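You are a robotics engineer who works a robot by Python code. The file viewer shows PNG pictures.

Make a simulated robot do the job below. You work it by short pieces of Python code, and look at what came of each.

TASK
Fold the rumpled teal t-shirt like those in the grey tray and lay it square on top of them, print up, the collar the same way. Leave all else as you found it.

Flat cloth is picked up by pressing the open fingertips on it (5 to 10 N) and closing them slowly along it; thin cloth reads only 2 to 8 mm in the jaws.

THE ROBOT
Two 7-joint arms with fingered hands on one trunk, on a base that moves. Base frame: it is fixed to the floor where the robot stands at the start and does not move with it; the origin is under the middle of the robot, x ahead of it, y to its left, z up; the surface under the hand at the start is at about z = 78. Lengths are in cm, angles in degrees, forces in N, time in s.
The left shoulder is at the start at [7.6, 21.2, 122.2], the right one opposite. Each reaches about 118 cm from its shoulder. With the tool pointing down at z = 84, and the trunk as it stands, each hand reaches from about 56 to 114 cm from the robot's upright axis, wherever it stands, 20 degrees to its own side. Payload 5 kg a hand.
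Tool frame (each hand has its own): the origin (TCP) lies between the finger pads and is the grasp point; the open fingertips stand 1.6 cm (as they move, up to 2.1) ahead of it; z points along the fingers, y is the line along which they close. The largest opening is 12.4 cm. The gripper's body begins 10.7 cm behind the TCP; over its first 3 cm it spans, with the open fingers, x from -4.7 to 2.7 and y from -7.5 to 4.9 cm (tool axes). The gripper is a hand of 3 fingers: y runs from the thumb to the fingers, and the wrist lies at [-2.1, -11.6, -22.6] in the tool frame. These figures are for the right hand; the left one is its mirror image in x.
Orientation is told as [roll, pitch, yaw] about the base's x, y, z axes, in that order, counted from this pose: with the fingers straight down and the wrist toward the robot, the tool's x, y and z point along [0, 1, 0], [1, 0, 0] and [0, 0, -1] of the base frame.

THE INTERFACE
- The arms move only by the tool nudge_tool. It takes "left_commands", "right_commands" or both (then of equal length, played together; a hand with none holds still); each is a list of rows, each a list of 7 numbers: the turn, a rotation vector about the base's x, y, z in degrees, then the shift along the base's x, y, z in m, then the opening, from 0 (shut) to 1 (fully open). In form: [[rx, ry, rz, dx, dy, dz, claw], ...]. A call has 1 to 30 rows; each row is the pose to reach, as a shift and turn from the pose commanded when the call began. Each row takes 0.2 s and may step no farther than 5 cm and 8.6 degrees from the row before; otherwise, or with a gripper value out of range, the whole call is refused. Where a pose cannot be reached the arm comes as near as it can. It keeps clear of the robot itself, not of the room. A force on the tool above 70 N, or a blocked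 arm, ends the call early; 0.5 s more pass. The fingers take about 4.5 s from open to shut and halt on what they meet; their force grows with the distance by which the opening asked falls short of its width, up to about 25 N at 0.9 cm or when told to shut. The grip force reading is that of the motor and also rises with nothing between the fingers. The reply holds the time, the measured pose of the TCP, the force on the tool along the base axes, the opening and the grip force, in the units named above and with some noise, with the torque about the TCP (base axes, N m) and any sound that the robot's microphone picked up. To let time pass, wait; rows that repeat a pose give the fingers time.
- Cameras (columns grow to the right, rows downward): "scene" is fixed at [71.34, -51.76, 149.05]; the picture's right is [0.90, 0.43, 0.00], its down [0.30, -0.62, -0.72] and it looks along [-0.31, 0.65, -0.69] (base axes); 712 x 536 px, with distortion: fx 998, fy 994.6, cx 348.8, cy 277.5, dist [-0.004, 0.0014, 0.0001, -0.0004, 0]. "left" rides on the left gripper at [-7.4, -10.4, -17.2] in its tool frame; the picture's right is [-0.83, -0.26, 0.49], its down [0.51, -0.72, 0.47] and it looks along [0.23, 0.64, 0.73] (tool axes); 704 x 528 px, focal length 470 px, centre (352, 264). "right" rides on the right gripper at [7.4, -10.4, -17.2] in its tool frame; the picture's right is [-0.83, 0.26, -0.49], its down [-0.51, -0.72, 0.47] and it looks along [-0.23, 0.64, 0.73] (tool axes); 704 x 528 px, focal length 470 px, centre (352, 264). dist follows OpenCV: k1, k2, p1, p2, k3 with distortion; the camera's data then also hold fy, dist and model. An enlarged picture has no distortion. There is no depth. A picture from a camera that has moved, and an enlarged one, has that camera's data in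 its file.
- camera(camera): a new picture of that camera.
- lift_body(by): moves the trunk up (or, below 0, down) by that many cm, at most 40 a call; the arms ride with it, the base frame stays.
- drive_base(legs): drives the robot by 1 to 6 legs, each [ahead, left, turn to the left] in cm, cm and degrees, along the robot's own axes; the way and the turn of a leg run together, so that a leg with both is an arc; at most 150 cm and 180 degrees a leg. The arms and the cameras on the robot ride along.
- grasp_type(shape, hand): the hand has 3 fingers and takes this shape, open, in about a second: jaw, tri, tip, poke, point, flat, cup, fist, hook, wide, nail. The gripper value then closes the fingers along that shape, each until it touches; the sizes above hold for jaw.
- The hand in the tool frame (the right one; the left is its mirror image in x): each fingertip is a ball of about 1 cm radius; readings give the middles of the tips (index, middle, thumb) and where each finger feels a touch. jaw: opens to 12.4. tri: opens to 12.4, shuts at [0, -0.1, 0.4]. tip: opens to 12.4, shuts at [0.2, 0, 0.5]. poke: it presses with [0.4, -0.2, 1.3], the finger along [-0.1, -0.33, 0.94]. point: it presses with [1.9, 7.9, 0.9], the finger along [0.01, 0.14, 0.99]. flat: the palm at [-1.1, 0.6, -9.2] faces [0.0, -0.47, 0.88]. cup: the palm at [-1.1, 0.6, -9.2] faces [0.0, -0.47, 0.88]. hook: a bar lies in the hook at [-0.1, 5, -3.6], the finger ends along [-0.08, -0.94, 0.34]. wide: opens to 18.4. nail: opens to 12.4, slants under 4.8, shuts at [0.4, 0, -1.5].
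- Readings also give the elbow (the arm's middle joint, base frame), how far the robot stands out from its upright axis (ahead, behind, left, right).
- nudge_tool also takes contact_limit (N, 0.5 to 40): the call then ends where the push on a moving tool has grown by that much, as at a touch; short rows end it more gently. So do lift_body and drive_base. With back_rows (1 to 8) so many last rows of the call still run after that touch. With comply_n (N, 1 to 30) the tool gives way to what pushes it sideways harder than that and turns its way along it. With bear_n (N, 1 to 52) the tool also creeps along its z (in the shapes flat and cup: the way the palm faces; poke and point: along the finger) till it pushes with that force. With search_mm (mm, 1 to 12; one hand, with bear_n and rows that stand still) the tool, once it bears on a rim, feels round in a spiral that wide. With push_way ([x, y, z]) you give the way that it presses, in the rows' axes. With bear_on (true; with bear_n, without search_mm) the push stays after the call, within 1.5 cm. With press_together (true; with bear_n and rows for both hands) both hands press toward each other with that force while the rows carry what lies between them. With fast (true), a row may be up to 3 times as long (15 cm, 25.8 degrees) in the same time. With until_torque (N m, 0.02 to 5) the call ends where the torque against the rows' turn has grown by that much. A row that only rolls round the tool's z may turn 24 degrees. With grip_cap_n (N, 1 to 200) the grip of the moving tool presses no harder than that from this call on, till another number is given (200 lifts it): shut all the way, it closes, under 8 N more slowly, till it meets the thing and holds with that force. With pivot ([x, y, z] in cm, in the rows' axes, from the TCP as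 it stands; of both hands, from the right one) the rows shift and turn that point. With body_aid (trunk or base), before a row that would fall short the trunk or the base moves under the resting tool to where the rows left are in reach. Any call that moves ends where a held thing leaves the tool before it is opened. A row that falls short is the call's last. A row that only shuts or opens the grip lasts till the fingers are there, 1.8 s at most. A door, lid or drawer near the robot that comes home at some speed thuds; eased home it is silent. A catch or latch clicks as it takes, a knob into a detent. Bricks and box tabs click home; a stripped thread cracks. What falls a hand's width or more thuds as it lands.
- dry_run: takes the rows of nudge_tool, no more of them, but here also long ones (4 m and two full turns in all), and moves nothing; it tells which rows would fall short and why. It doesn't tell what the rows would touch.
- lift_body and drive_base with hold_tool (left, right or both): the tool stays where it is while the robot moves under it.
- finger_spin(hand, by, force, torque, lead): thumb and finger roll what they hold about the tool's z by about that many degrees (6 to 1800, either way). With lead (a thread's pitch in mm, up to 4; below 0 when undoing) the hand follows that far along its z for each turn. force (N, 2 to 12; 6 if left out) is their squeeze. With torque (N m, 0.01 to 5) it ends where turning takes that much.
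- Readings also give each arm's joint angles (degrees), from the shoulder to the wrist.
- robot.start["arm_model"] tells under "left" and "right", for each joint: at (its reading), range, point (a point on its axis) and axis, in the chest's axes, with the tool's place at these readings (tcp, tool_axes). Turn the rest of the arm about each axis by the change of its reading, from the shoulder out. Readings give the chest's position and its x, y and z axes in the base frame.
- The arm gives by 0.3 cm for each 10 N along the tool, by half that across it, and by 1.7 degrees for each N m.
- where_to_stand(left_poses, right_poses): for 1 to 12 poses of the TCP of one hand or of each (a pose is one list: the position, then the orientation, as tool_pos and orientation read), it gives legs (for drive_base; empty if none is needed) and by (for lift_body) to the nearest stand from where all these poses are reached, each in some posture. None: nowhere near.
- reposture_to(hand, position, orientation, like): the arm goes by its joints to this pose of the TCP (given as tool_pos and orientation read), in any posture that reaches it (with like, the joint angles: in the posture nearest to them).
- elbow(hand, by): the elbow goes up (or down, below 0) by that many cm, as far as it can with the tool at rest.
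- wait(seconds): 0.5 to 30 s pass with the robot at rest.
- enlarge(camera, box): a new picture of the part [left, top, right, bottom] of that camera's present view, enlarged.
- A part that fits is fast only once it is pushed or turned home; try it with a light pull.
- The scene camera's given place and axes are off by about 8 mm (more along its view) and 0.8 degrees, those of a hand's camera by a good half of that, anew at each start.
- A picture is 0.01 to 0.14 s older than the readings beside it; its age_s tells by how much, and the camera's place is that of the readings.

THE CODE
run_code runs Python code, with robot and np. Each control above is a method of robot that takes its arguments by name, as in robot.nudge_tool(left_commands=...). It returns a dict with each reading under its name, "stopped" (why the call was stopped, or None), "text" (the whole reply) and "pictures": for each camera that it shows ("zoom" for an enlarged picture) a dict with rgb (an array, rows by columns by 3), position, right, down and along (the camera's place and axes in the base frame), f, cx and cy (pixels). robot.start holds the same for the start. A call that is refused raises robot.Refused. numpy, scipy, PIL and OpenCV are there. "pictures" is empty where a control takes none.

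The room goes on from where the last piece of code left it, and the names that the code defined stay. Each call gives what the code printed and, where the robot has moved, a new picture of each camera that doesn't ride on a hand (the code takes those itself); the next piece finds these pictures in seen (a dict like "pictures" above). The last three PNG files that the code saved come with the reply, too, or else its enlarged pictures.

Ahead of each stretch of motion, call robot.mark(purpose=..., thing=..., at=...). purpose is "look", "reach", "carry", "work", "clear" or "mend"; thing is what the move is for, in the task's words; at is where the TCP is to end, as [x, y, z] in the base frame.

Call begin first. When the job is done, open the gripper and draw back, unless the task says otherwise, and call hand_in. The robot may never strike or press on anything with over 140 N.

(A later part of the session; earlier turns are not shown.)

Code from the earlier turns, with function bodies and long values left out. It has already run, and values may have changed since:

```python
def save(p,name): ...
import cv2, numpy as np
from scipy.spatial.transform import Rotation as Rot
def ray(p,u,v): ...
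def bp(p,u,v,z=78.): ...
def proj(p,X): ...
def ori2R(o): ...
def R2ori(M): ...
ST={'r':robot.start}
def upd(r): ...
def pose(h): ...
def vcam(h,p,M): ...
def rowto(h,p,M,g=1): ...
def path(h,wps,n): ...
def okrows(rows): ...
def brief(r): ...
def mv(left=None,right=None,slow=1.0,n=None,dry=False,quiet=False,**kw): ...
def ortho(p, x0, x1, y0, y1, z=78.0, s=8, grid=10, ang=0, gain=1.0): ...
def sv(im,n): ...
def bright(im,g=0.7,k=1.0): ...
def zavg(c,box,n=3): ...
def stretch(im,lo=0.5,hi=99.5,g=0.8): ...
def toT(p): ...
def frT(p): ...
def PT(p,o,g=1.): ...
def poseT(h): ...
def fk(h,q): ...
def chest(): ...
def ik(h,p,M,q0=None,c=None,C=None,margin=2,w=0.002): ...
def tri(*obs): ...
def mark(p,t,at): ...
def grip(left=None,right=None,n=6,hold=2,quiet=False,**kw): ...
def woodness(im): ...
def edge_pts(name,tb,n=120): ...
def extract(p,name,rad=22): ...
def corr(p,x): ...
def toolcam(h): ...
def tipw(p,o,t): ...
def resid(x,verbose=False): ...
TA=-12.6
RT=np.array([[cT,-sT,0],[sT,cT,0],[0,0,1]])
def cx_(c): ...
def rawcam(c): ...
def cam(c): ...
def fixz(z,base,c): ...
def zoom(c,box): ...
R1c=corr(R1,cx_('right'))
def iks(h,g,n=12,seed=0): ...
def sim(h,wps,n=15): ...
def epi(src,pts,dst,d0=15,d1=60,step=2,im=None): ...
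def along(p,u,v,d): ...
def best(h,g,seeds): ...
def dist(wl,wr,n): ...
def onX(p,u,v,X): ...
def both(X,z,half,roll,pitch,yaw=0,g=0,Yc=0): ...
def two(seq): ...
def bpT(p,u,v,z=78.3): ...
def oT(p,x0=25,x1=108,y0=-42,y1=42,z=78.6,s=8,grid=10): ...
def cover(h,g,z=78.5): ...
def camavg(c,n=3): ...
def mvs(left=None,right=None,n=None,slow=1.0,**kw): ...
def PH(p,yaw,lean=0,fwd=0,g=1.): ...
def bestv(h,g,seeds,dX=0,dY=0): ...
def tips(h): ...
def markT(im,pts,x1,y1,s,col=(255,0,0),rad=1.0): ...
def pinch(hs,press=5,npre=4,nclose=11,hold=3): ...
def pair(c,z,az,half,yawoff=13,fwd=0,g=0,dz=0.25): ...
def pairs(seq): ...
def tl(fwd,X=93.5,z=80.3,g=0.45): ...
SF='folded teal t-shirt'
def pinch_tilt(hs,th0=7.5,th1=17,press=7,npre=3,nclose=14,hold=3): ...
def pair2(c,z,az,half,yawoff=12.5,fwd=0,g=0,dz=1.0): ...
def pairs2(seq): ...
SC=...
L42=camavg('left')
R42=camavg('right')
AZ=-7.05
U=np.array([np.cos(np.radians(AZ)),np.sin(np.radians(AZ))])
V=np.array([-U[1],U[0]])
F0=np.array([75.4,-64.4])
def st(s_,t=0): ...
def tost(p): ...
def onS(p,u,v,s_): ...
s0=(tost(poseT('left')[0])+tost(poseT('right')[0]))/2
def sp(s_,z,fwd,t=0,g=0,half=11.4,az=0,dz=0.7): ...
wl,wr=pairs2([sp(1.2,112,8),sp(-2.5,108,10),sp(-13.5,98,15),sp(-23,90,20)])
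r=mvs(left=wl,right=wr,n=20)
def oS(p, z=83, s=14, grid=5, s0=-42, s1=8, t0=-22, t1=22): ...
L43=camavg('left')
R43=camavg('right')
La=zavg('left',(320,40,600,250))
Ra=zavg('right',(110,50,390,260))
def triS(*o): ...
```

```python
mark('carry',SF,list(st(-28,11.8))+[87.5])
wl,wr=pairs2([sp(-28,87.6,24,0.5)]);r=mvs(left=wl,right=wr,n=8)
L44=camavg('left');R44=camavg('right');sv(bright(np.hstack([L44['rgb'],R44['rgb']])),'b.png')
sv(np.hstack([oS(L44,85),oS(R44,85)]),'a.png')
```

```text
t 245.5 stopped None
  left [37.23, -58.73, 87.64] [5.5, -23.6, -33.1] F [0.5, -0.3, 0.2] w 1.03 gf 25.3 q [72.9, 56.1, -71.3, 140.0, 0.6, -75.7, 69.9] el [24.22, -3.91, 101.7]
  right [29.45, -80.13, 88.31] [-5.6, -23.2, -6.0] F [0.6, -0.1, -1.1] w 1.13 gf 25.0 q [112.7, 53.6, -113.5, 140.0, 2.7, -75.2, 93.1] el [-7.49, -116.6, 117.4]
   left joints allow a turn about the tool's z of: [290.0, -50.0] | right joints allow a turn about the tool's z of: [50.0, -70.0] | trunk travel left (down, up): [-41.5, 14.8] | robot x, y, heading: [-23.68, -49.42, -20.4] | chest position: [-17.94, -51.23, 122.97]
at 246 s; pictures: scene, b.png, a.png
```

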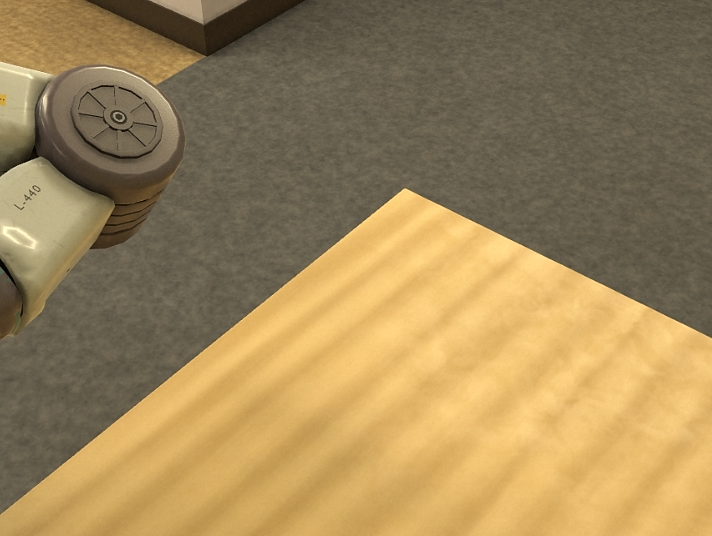

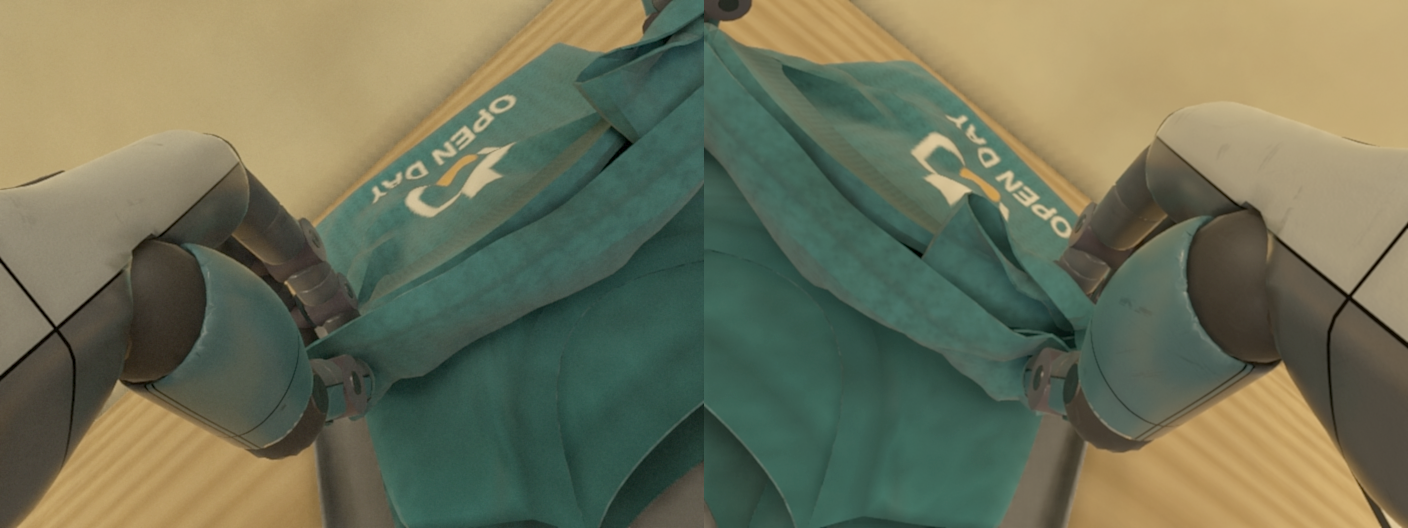

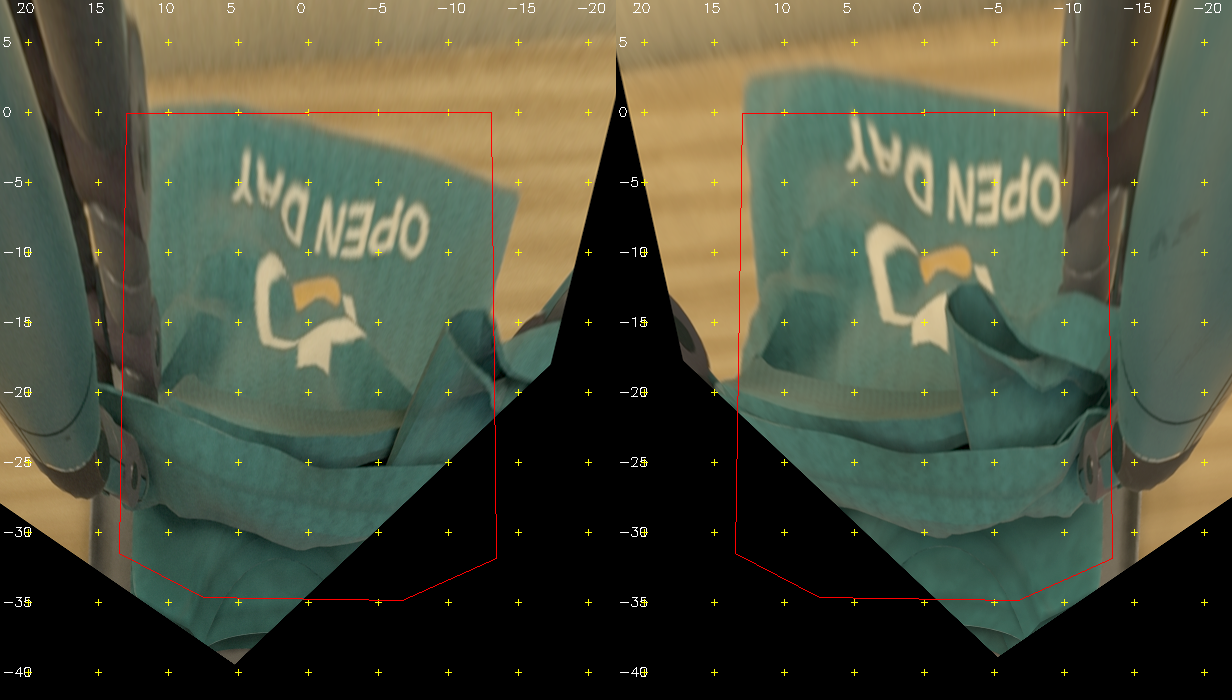

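```python
La=zavg('left',(320,30,600,240));Ra=zavg('right',(110,40,390,250));sv(stretch(np.hstack([La['rgb'],Ra['rgb']])),'a.png')
print('O',triS((L44,504,105),(R44,357,229)));print('Y',triS((L44,372,200),(R44,247,116)))
for z in (82.3,):
    print('stack L',[tost(bpT(L44,*uv,z)) for uv in((368,420),(392,512),(607,527),(700,405))])
    print('stack R',[tost(bpT(R44,*uv,z)) for uv in((336,418),(300,510),(85,527),(0,405))])
for z in (83.5,84.5,85.5):
    print(z,'far right',tost(bpT(L44,557,43,z)),'far left',tost(bpT(R44,207,60,z)))
sv(np.hstack([oS(L44,82.3),oS(R44,82.3)]),'b.png')
```

```text
O (array([-5.17, -8.9 , 84.05]), [0.47, 0.47])
Y (array([-3.62,  5.26, 84.78]), [0.37, 0.37])
stack L [array([-25.53,  13.6 ,  82.3 ]), array([-31.3 ,  13.88,  82.3 ]), array([-36.73,   7.07,  82.3 ]), array([-35.46,   2.27,  82.3 ])]
stack R [array([-24.61, -13.93,  82.3 ]), array([-30.91, -13.7 ,  82.3 ]), array([-36.4 ,  -6.93,  82.3 ]), array([-34.99,  -2.19,  82.3 ])]
83.5 far right [ -1.6  -17.41  83.5 ] far left [ 6.8  15.05 83.5 ]
84.5 far right [ -4.59 -15.79  84.5 ] far left [ 3.43 13.67 84.5 ]
85.5 far right [ -7.58 -14.18  85.5 ] far left [ 0.06 12.28 85.5 ]
at 246 s; pictures: a.png, b.png
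```

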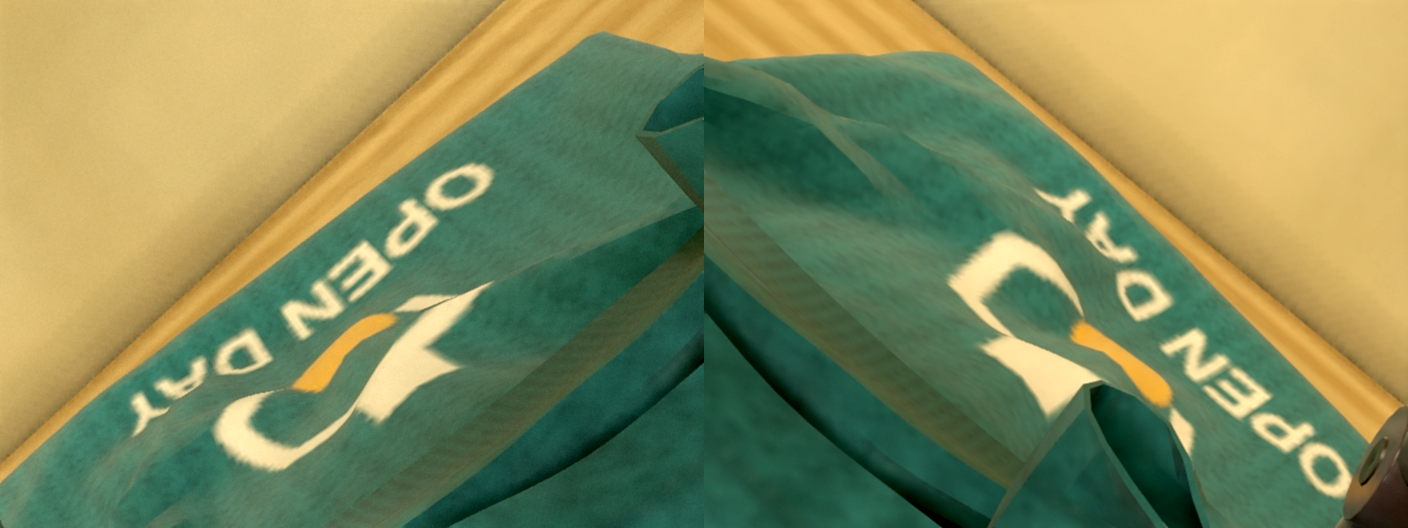

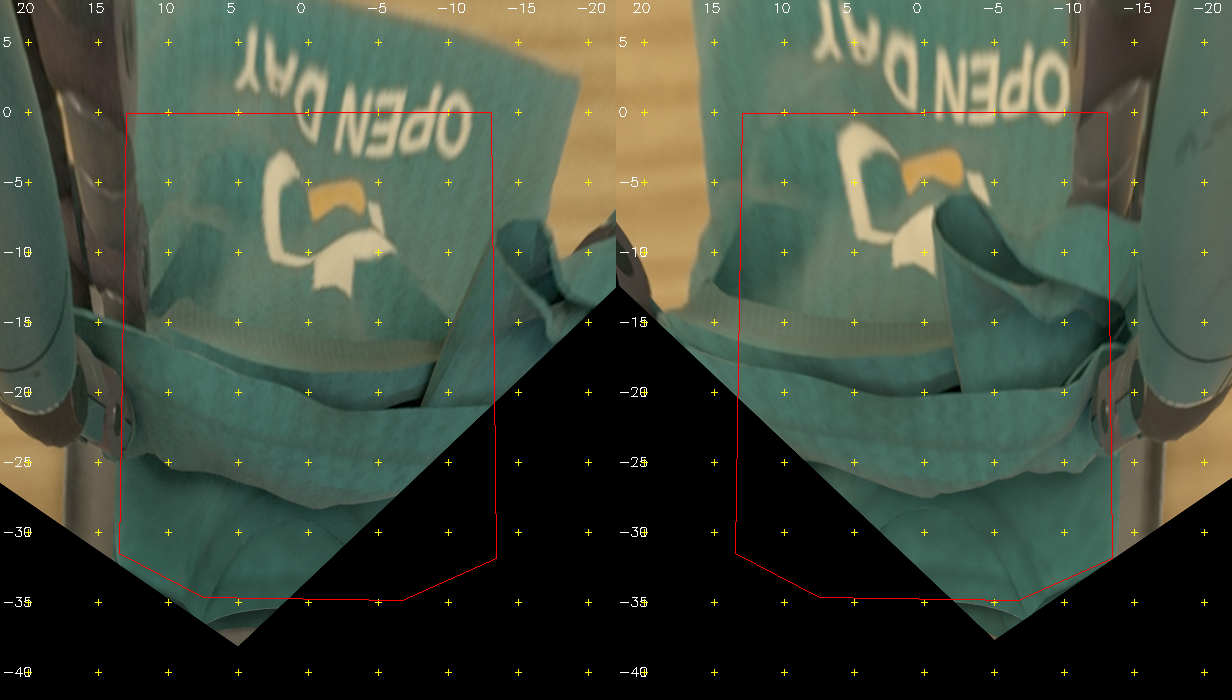

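```python
mark('carry',SF,list(st(-29,12.2))+[85.3])
wl,wr=pairs2([sp(-28.8,85.3,30,0.7,0,11.5,2.5)]);r=mvs(left=wl,right=wr,n=6)
mark('clear',SF,list(st(-31,17))+[88])
wl,wr=pairs2([sp(-29.0,85.9,30,0.7,0.36,11.5,2.5)]);r=mvs(left=wl,right=wr,n=8)
L45=camavg('left');R45=camavg('right');sv(bright(np.hstack([L45['rgb'],R45['rgb']])),'b.png')
```

```text
t 247.2 stopped None
  left [36.04, -58.0, 85.32] [6.9, -29.3, -31.3] F [1.1, -0.8, 0.3] w 1.03 gf 24.7 q [66.8, 55.7, -73.4, 140.2, -14.0, -76.7, 74.0] el [22.11, -3.4, 99.2]
  right [29.27, -79.96, 86.08] [-7.0, -29.5, -2.9] F [-0.5, 0.0, 0.0] w 1.15 gf 24.7 q [108.0, 54.1, -116.4, 138.9, -11.6, -74.3, 95.6] el [-8.42, -116.6, 114.81]
   left joints allow a turn about the tool's z of: [300.0, -110.0] | right joints allow a turn about the tool's z of: [50.0, -80.0] | trunk travel left (down, up): [-41.5, 14.8] | robot x, y, heading: [-23.68, -49.42, -20.4] | chest position: [-17.96, -51.24, 122.97]
t 249.8 stopped None
  left [35.89, -57.8, 85.95] [7.4, -29.5, -31.6] F [0.4, 0.0, 0.4] w 4.37 gf 0.2 q [66.9, 55.8, -73.2, 141.0, -13.9, -77.4, 73.4] el [22.09, -3.31, 99.31]
  right [29.13, -79.88, 86.55] [-7.2, -29.0, -2.8] F [-0.2, -0.2, -0.9] w 4.46 gf 0.2 q [108.5, 54.2, -116.0, 139.5, -10.3, -74.6, 94.7] el [-8.43, -116.71, 115.1]
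   left joints allow a turn about the tool's z of: [300.0, -110.0] | right joints allow a turn about the tool's z of: [50.0, -70.0] | trunk travel left (down, up): [-41.5, 14.8] | robot x, y, heading: [-23.68, -49.42, -20.4] | chest position: [-17.94, -51.23, 122.97]
at 250 s; pictures: scene, b.png
```

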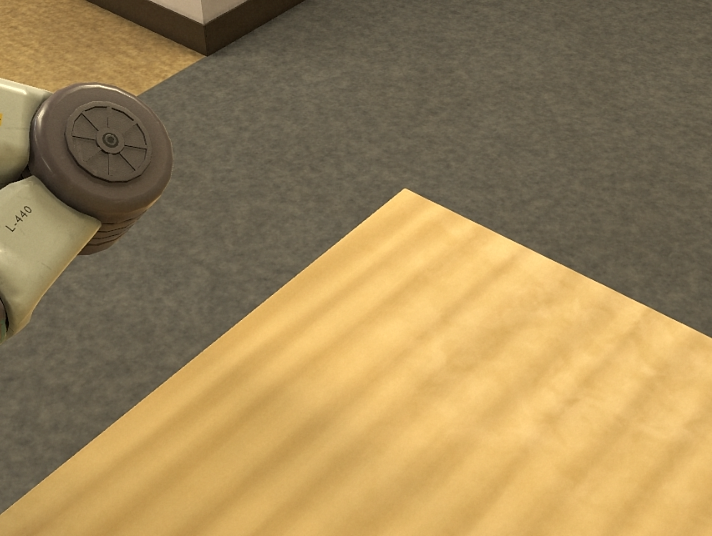

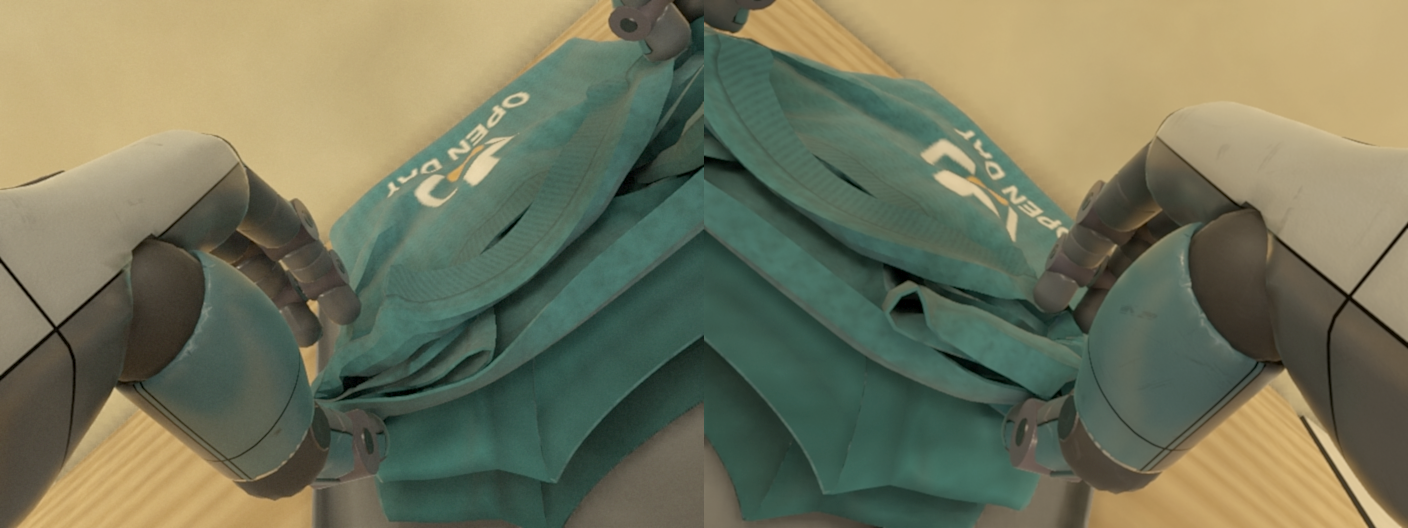

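```python
def PS(s_,t,z,yaw=0,fwd=0,roll=0,g=0.36):
    M=Rot.from_euler('z',AZ,degrees=True).as_matrix()@Rot.from_euler('x',roll,degrees=True).as_matrix()@Rot.from_euler('y',-fwd,degrees=True).as_matrix()@ori2R([0,0,yaw])
    return (frT(np.r_[st(s_,t),z]),RT@M,g)
print(tost(poseT('left')[0]),tost(poseT('right')[0]))
wl=[PS(-31.3,14.2,86.2,-11,29,-3),PS(-31.8,17.8,87.2,-12,24,-8),PS(-30,19,95,-15,8,-8),PS(-24,17,106,-20,-15,0,0.3)]
wr=[PS(-30.6,-12.8,86.8,15,29,3),PS(-31.2,-16.6,87.8,14,24,8),PS(-30,-18.5,95,15,8,8),PS(-24,-17,106,20,-15,0,0.3)]
r=mvs(left=wl,right=wr,n=20)
L46=camavg('left');R46=camavg('right');sv(bright(np.hstack([L46['rgb'],R46['rgb']])),'b.png')
sv(np.hstack([oS(L46,84),oS(R46,84)]),'a.png')
```

```text
[-29.5   12.29  85.95] [-28.44 -10.77  86.55]
t 254.1 stopped None
  left [42.62, -55.26, 105.96] [-5.3, 14.3, -40.5] F [0.2, -0.2, 0.0] w 3.79 gf 0.1 q [105.0, 54.9, -62.2, 118.6, 79.3, -88.2, 42.4] el [31.8, -7.27, 116.5]
  right [31.2, -87.25, 106.01] [5.3, 13.7, 0.9] F [0.2, -0.1, -0.1] w 3.84 gf 0.1 q [144.8, 55.8, -110.8, 118.3, 91.2, -63.5, 43.7] el [-11.19, -116.51, 133.89]
   left joints allow a turn about the tool's z of: [200.0, -150.0] | right joints allow a turn about the tool's z of: [150.0, -200.0] | trunk travel left (down, up): [-41.5, 14.8] | robot x, y, heading: [-23.69, -49.42, -20.4] | chest position: [-17.94, -51.23, 122.96]
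at 254 s; pictures: scene, b.png, a.png
```

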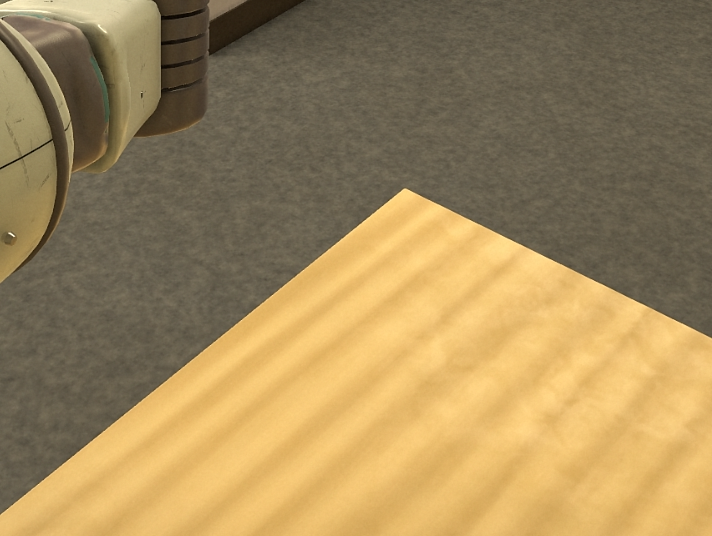

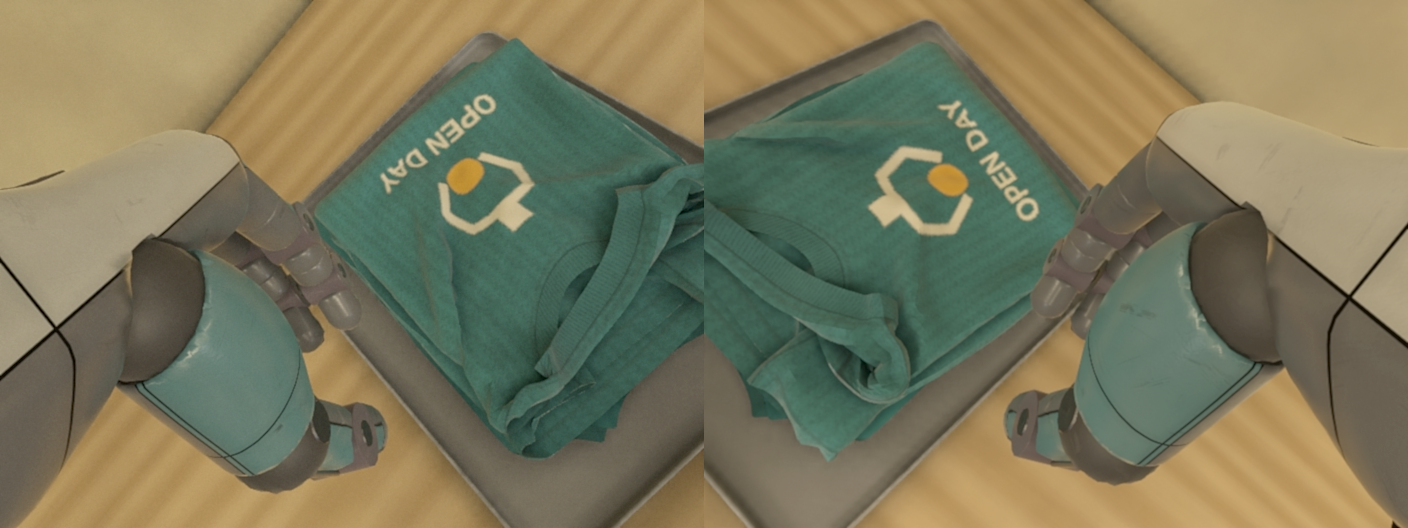

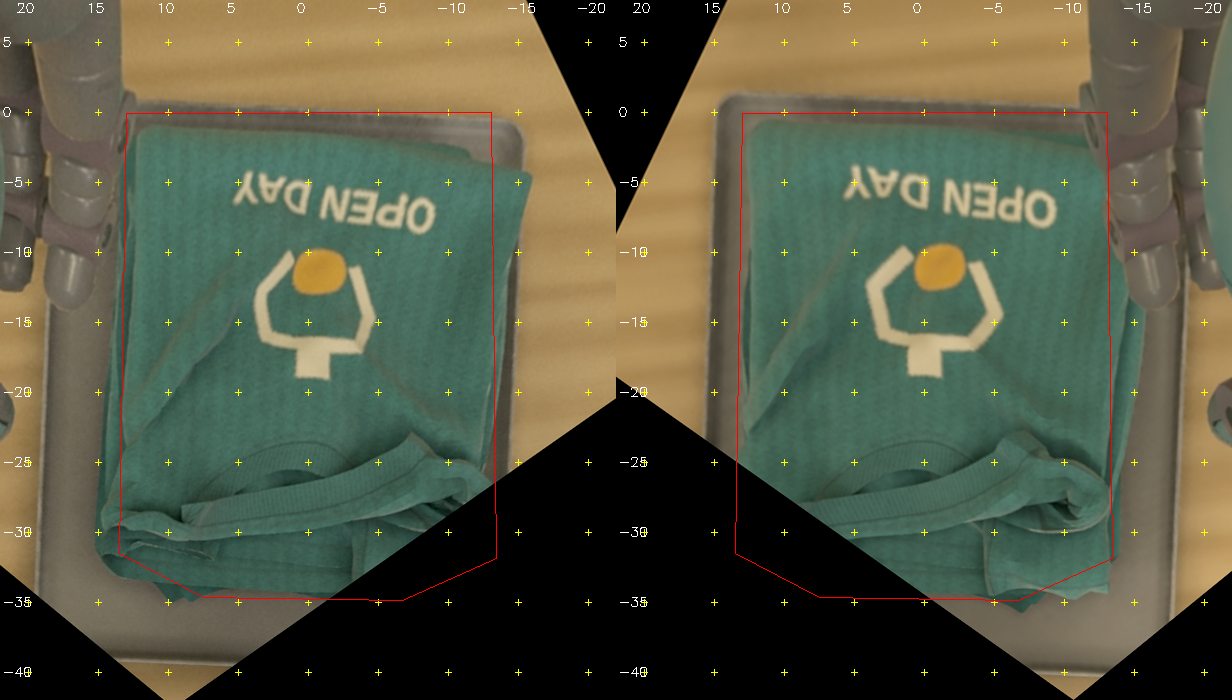

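```python
La=zavg('left',(470,270,704,470));Lb=zavg('left',(560,130,704,290));Ra=zavg('right',(0,180,260,470))
sv(stretch(La['rgb']),'a.png');sv(stretch(Ra['rgb']),'b.png');sv(stretch(Lb['rgb']),'c.png')
print('right tip',triS((L46,616,189),(R46,176,294)))
print('O',triS((L46,486,104),(R46,323,208)));print('Y',triS((L46,386,191),(R46,234,105)))
print('stem',triS((L46,513,232),(R46,165,207)),triS((L46,532,213),(R46,183,228)))
```

```text
right tip (array([-23.59,  -6.26,  86.34]), [0.16, 0.16])
O (array([-7.22, -8.27, 83.95]), [0.31, 0.31])
Y (array([-6.52,  5.4 , 84.68]), [0.07, 0.07])
stem (array([-18.85,   0.94,  84.03]), [0.12, 0.12]) (array([-18.92,  -1.52,  83.95]), [0.08, 0.08])
at 254 s; pictures: a.png, b.png, c.png
```

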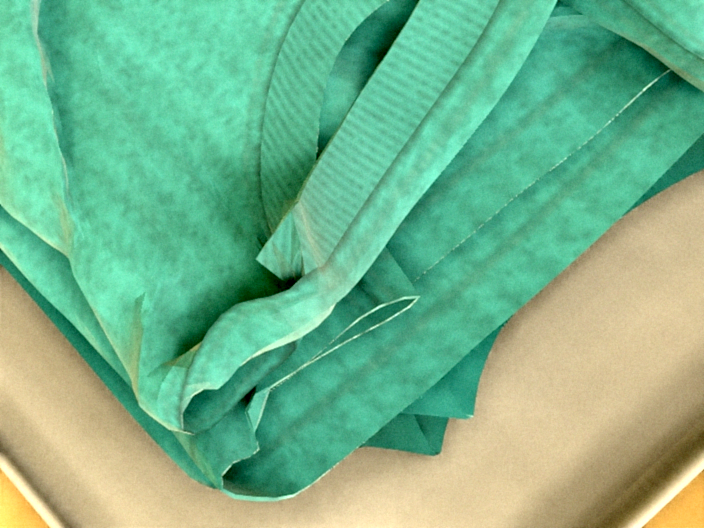

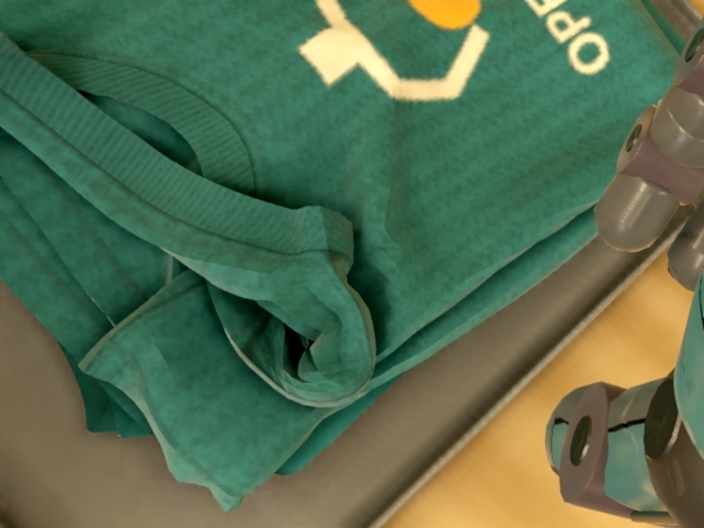

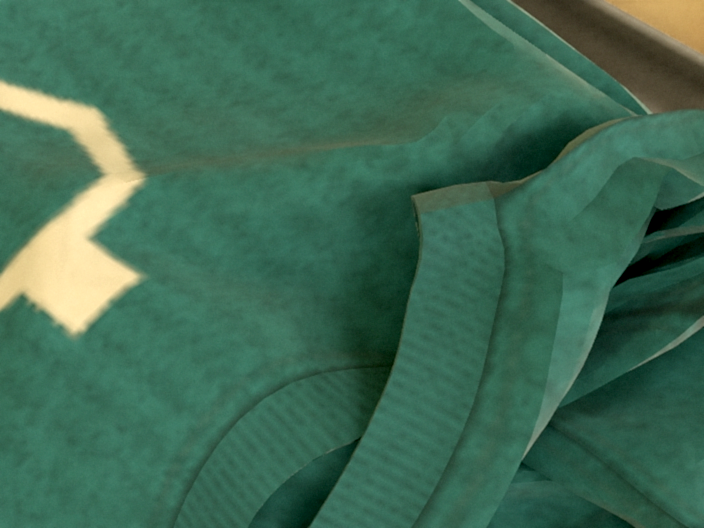

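```python
for z in (85,86): print(tost(bpT(La,258,260,z)),tost(bpT(La,330,312,z)))
mark('reach','collar of the folded teal t-shirt',list(st(-28.5,7.3))+[91])
wl=[PS(-28.5,7.6,91.5,-20,-15,-12,0.28)];wr=[PS(-24.8,-7.6,92,20,-15,12,0.28)]
print(robot.dry_run(left_commands=[rowto('left',*wl[0][:2]),rowto('left',*PS(-29,7.3,86,-20,-15,-12)[:2]),rowto('left',*PS(-38,7.6,86,-20,15,-12)[:2])],right_commands=[rowto('right',*wr[0][:2]),rowto('right',*PS(-25,-7.3,86.5,20,-15,12)[:2]),rowto('right',*PS(-38,-7.3,86.5,20,15,12)[:2])])['text'])
r=mvs(left=wl,right=wr,n=8)
L47=camavg('left');R47=camavg('right');sv(bright(np.hstack([L47['rgb'],R47['rgb']])),'b.png')
```

```text
[-28.3   9.1  85. ] [-30.68   8.86  85.  ]
[-28.39   9.2   86.  ] [-30.7    8.96  86.  ]
left hand would fall short: row 3 (row 3: joint 4 at its end (1 is at the shoulder); short by 2.0 cm and 7.0 degrees; the last pose is in reach with the trunk moved by 5.0 cm; with body_aid the robot looks for a place from which the rows are in reach)
right hand would fall short: row 3 (row 3: joint 4 at its end (1 is at the shoulder); short by 2.2 cm and 5.0 degrees; the last pose is in reach with the trunk moved by 5.0 cm; with body_aid the robot looks for a place from which the rows are in reach)
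left fingertips at the last pose, as now bent (base frame): [[28.1, -61.7, 86.5], [29.5, -59.8, 86.2], [24.1, -57.7, 84.7]]
right fingertips at the last pose, as now bent (base frame): [[24.1, -72.6, 86.9], [24.1, -74.9, 86.7], [18.6, -73.2, 85.3]]
t 256.1 stopped None
  left [35.29, -62.55, 91.51] [-16.4, 9.5, -42.7] F [0.4, 0.2, 0.2] w 3.62 gf 0.2 q [89.4, 53.5, -66.5, 125.5, 65.3, -69.6, 52.6] el [29.79, -7.4, 108.0]
  right [33.66, -78.11, 91.98] [16.3, 10.0, 3.6] F [0.2, 0.3, 0.2] w 3.58 gf 0.1 q [130.0, 50.3, -113.4, 119.2, 76.6, -44.9, 57.1] el [-4.99, -115.6, 127.11]
   left joints allow a turn about the tool's z of: [210.0, -120.0] | right joints allow a turn about the tool's z of: [160.0, -210.0] | trunk travel left (down, up): [-41.5, 14.8] | robot x, y, heading: [-23.69, -49.42, -20.4] | chest position: [-17.91, -51.23, 122.94]
at 256 s; pictures: scene, b.png
```

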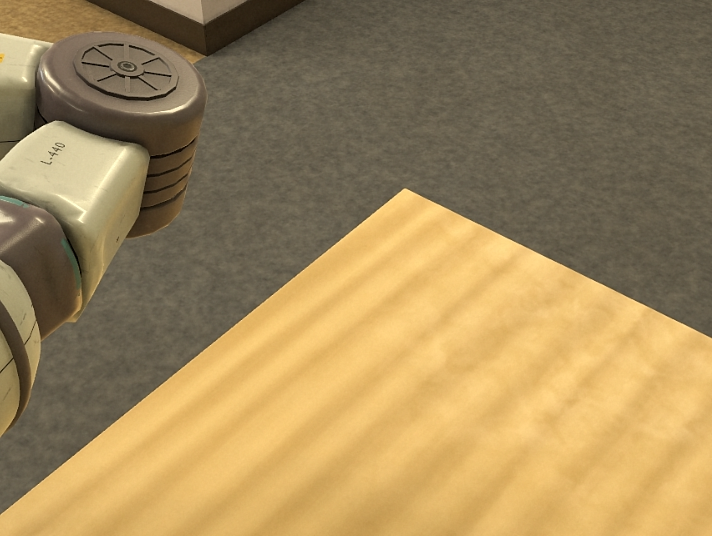

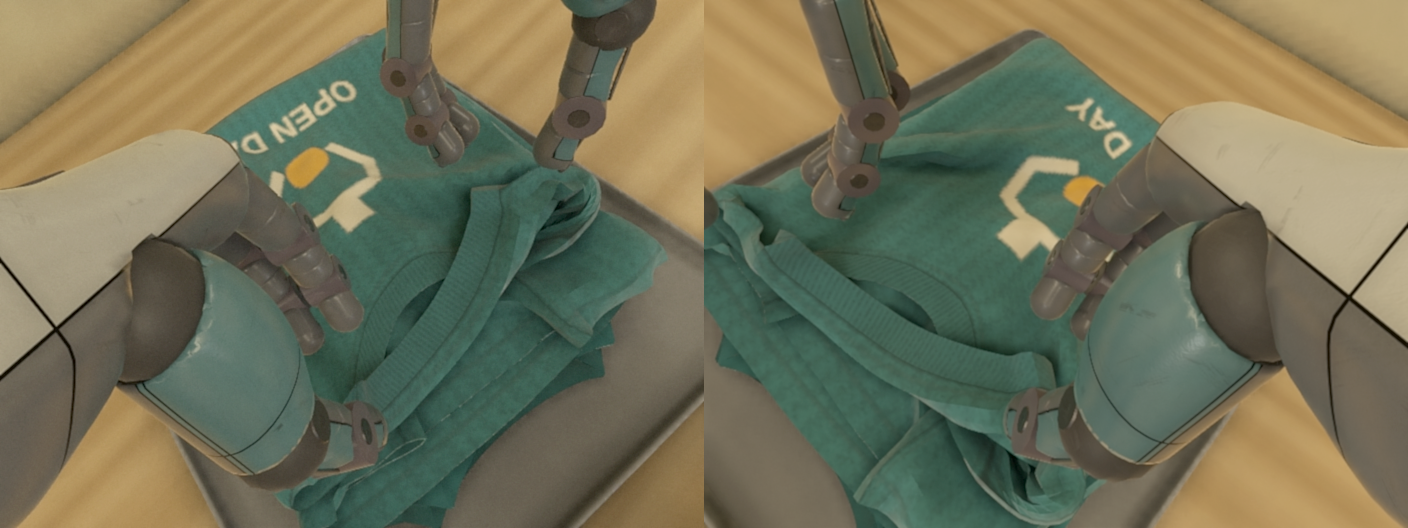

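```python
Rc2=zavg('right',(0,180,180,315));Lc2=zavg('left',(320,320,500,455))
sv(epi(La,[(258,260),(298,203),(330,312),(330,262)],Rc2,34,48,1),'a.png')
print('right tip',triS((L47,471,188),(R47,329,352)))
print(triS((La,298,203),(R47,78,229)))
print([tost(t) for t in tips('left')]);print([tost(t) for t in tips('right')])
```

```text
right tip (array([-23.59,  -6.37,  86.39]), [0.05, 0.05])
(array([-28.39,   7.48,  88.14]), [0.1, 0.1])
[array([-26.33,   5.73,  90.78]), array([-25.62,   7.92,  90.14]), array([-31.15,   8.69,  91.61])]
[array([-22.64,  -5.73,  91.3 ]), array([-21.82,  -7.8 ,  90.61]), array([-27.55,  -8.52,  92.07])]
at 256 s; pictures: a.png
```

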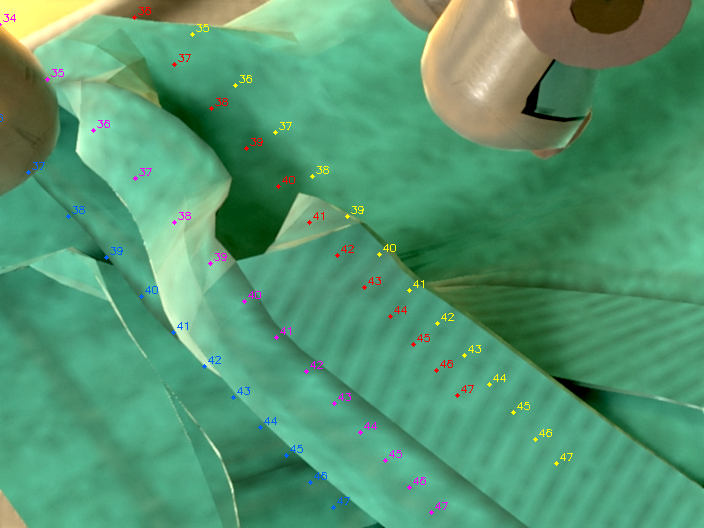

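```python
for f,ro in((0,15),(0,22),(8,22)):
    print(f,ro,robot.dry_run(left_commands=[rowto('left',*PS(-39,7.6,86.5,-20,f,-ro)[:2])],right_commands=[rowto('right',*PS(-39,-7,86.5,20,f,ro)[:2])])['text'][:160])
mark('reach','collar of the folded teal t-shirt',list(st(-29,7.2))+[87.2])
r=mvs(left=PS(-29.0,7.1,87.2,-20,-15,-12,0.28),right=PS(-24.2,-7.2,86.8,20,-18,12,0.28),n=5)
L48=cam('left');R48=cam('right');sv(bright(np.hstack([L48['rgb'],R48['rgb']])),'a.png')
r=mvs(left=PS(-29.3,7.2,87.1,-20,-13,-12,0),right=PS(-25.4,-7.5,86.8,20,-16,12,0),n=8,quiet=True)
r=grip(left=0,right=0,n=1,hold=2)
L49=camavg('left');R49=camavg('right');sv(bright(np.hstack([L49['rgb'],R49['rgb']])),'b.png')
```

```text
0 15 left hand would fall short: row 1 (row 1: joint 4 at its end (1 is at the shoulder); short by 0.7 cm and 1.0 degrees; the last pose is in reach with the trunk m
0 22 every row is in reach
left fingertips at the last pose, as now bent (base frame): [[26.9, -61.5, 86.7], [28.3, -59.7, 85.8], [23.0, -57.4, 85.7]]
right fingerti
8 22 left hand would fall short: row 1 (row 1: joint 4 at its end (1 is at the shoulder); short by 2.0 cm and 4.0 degrees; the last pose is in reach with the trunk m
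t 257.5 stopped None
  left [34.62, -62.83, 87.2] [-16.8, 9.7, -42.8] F [0.6, 0.0, 0.2] w 3.62 gf 0.1 q [86.3, 53.2, -68.8, 124.7, 61.3, -66.3, 53.0] el [29.12, -7.4, 106.31]
  right [34.27, -77.95, 86.81] [18.1, 12.1, 4.0] F [0.4, 0.4, 0.2] w 3.58 gf 0.0 q [125.7, 48.4, -114.8, 115.4, 76.5, -41.5, 55.5] el [-3.3, -115.1, 124.7]
   left joints allow a turn about the tool's z of: [220.0, -120.0] | right joints allow a turn about the tool's z of: [160.0, -200.0] | trunk travel left (down, up): [-41.5, 14.8] | robot x, y, heading: [-23.68, -49.42, -20.4] | chest position: [-17.91, -51.24, 122.94]
t 260.5 stopped None
  left [34.31, -62.7, 87.09] [-16.0, 7.6, -41.6] F [0.1, 0.0, 0.1] w 0.0 gf 24.8 q [85.4, 53.8, -68.7, 126.6, 57.6, -65.9, 55.2] el [28.7, -6.79, 106.11]
  right [33.12, -77.82, 86.79] [17.2, 10.5, 3.8] F [0.4, 0.3, 0.5] w 0.48 gf 24.4 q [125.4, 49.8, -114.8, 118.1, 71.8, -41.8, 58.8] el [-4.29, -115.5, 124.41]
   left_mean force: [0.31, -0.3, -0.01] | right_mean force: [0.37, 0.3, 0.42] | left joints allow a turn about the tool's z of: [220.0, -120.0] | right joints allow a turn about the tool's z of: [160.0, -210.0] | trunk travel left (down, up): [-41.5, 14.8] | robot x, y, heading: [-23.68, -49.42, -20.4] | chest position: [-17.91, -51.23, 122.94]
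at 262 s; pictures: scene, a.png, b.png
```

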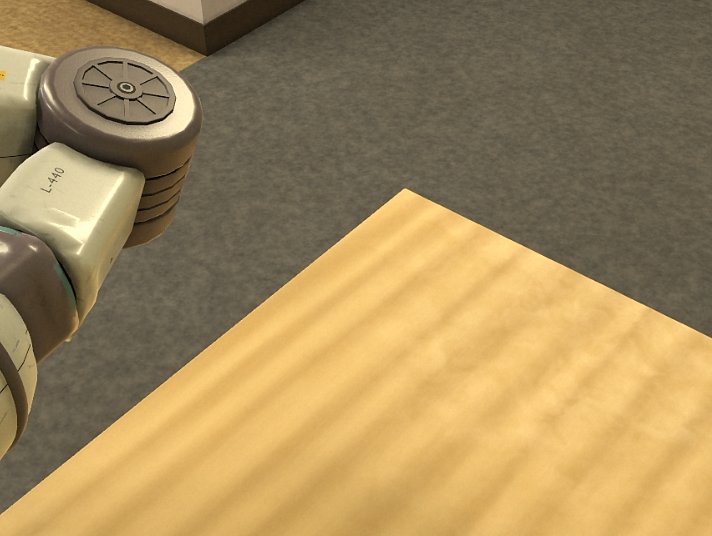

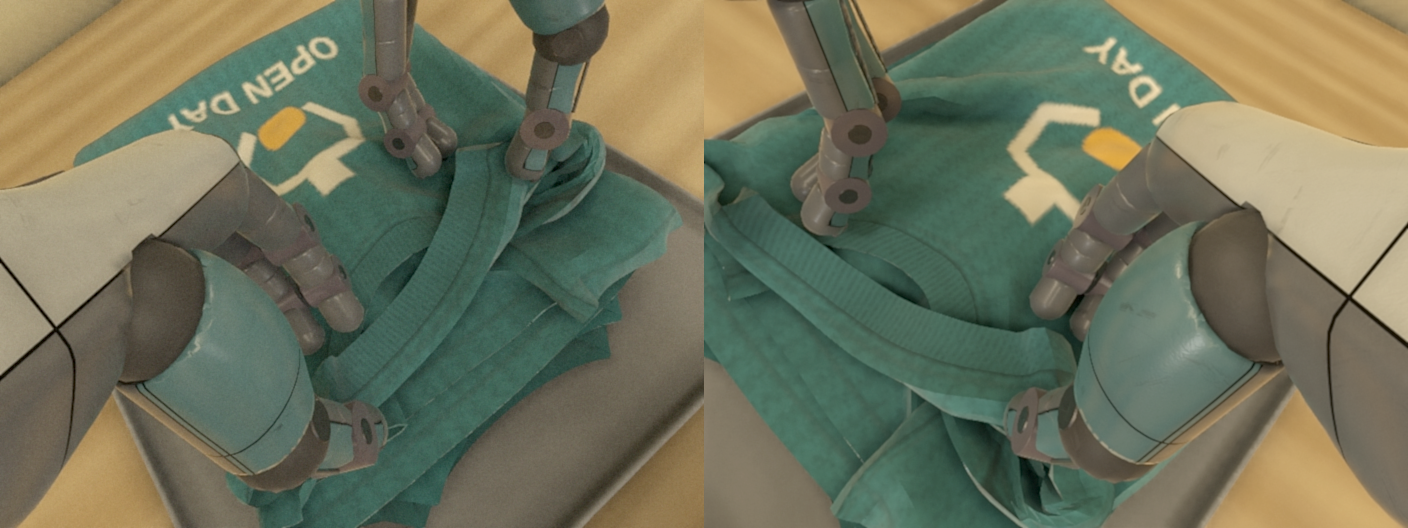

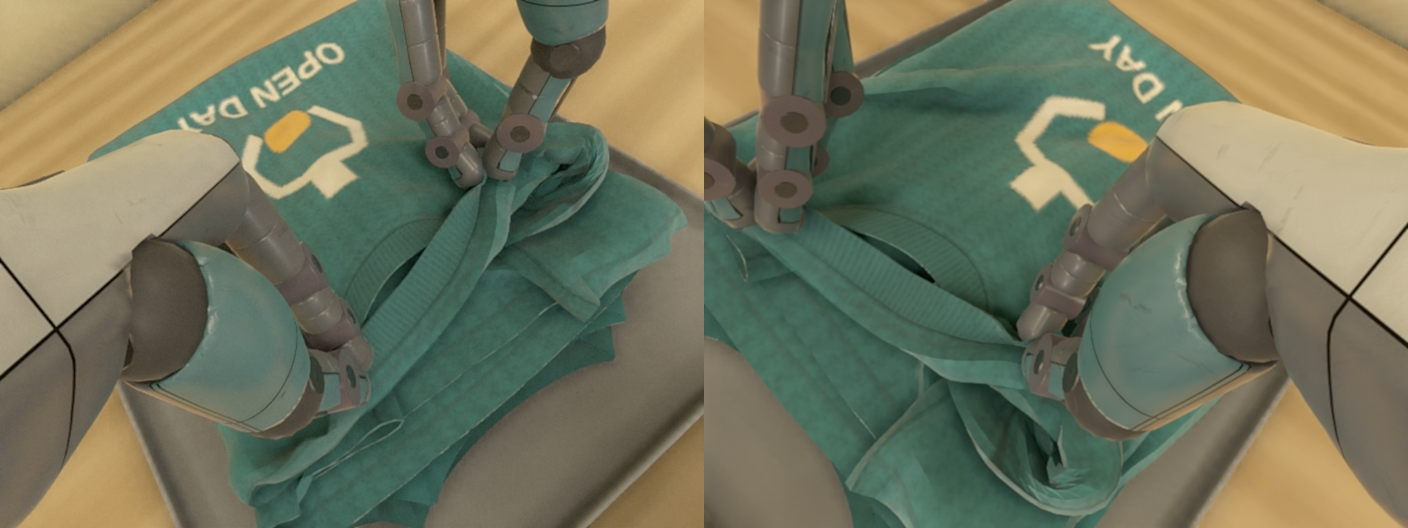

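```python
La=zavg('left',(270,300,450,435));Ra=zavg('right',(0,140,170,268));sv(stretch(np.hstack([La['rgb'],Ra['rgb']])),'a.png')
print(ST['r']['left_fingertips'])
```

```text
[[-0.6, 0.46, 0.53], [1.69, 0.43, 0.53], [0.1, -0.84, 0.39]]
at 266 s; pictures: a.png
```

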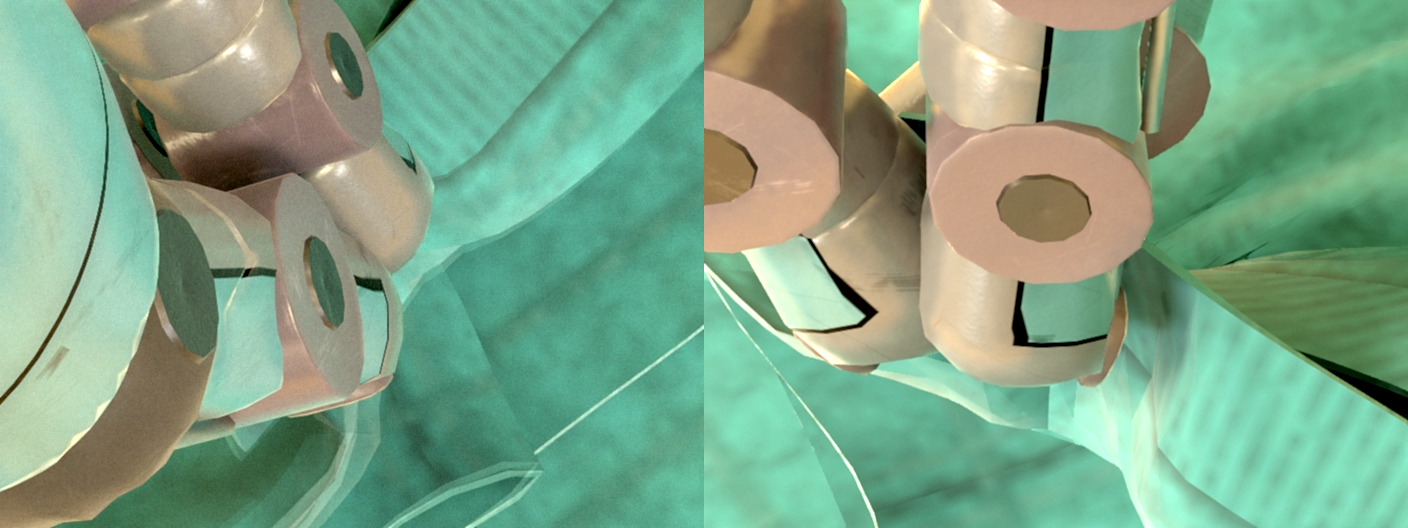

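```python
mark('mend','collar of the folded teal t-shirt',list(st(-29.5,7.6))+[90.5])
r=mvs(left=[PS(-29.3,7.4,89.3,-20,-10,-12,0.08),PS(-30,7.8,91,-20,-8,-12,0.34)],right=[PS(-28,-7.4,88.6,20,-8,12,0),PS(-32,-7.1,88.5,20,0,12,0)],n=9)
L50=camavg('left');R50=camavg('right');sv(bright(np.hstack([L50['rgb'],R50['rgb']])),'b.png')
```

```text
t 267.8 stopped None
  left [33.9, -61.82, 91.01] [-14.1, 3.7, -40.9] F [0.4, -0.3, -0.2] w 2.86 gf 0.1 q [86.6, 55.8, -66.6, 131.2, 55.6, -67.8, 57.5] el [28.41, -5.63, 107.6]
  right [27.05, -75.21, 88.48] [11.0, -4.1, -0.2] F [0.8, 0.2, 0.1] w 0.43 gf 24.7 q [119.9, 56.1, -111.9, 136.6, 34.9, -52.1, 84.2] el [-9.1, -117.39, 121.42]
   left joints allow a turn about the tool's z of: [220.0, -110.0] | right joints allow a turn about the tool's z of: [100.0, -40.0] | trunk travel left (down, up): [-41.5, 14.8] | robot x, y, heading: [-23.68, -49.42, -20.4] | chest position: [-17.92, -51.24, 123.01]
at 268 s; pictures: scene, b.png
```

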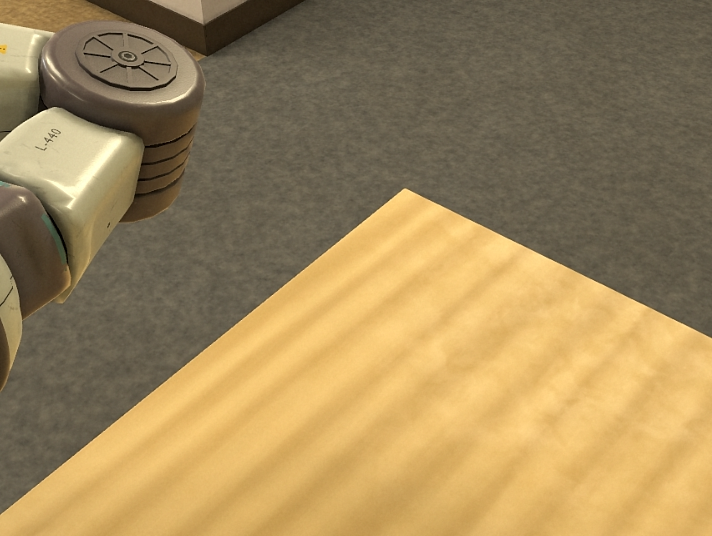

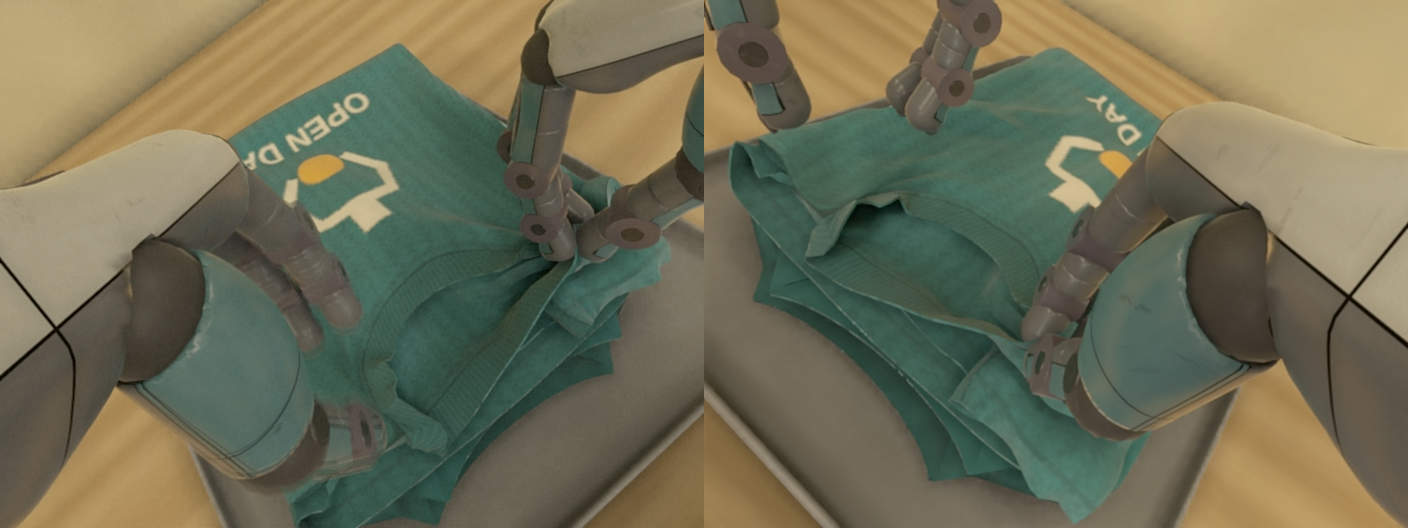

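```python
L50=camavg('left');R50=camavg('right')
La=zavg('left',(330,340,530,490));Ra=zavg('right',(10,130,230,295));sv(stretch(np.hstack([La['rgb'],Ra['rgb']])),'a.png')
print(triS((L50,443,452),(R50,104,257)))
print('O',triS((L50,356,101),(R46,323,208)),'stem',triS((L50,367,233),(R50,346,197)))
print([tost(t) for t in tips('left')]);print([tost(t) for t in tips('right')])
```

```text
(array([-33.97,   6.25,  83.57]), [0.22, 0.22])
O (array([-7.13, -8.42, 83.99]), [0.25, 0.25]) stem (array([-20.19,   0.19,  84.92]), [0.41, 0.41])
[array([-27.93,   6.01,  90.55]), array([-27.2 ,   8.24,  89.92]), array([-32.49,   8.81,  90.72])]
[array([-31.25,  -5.95,  88.3 ]), array([-30.64,  -8.1 ,  87.9 ]), array([-32.39,  -7.15,  88.36])]
at 268 s; pictures: a.png
```

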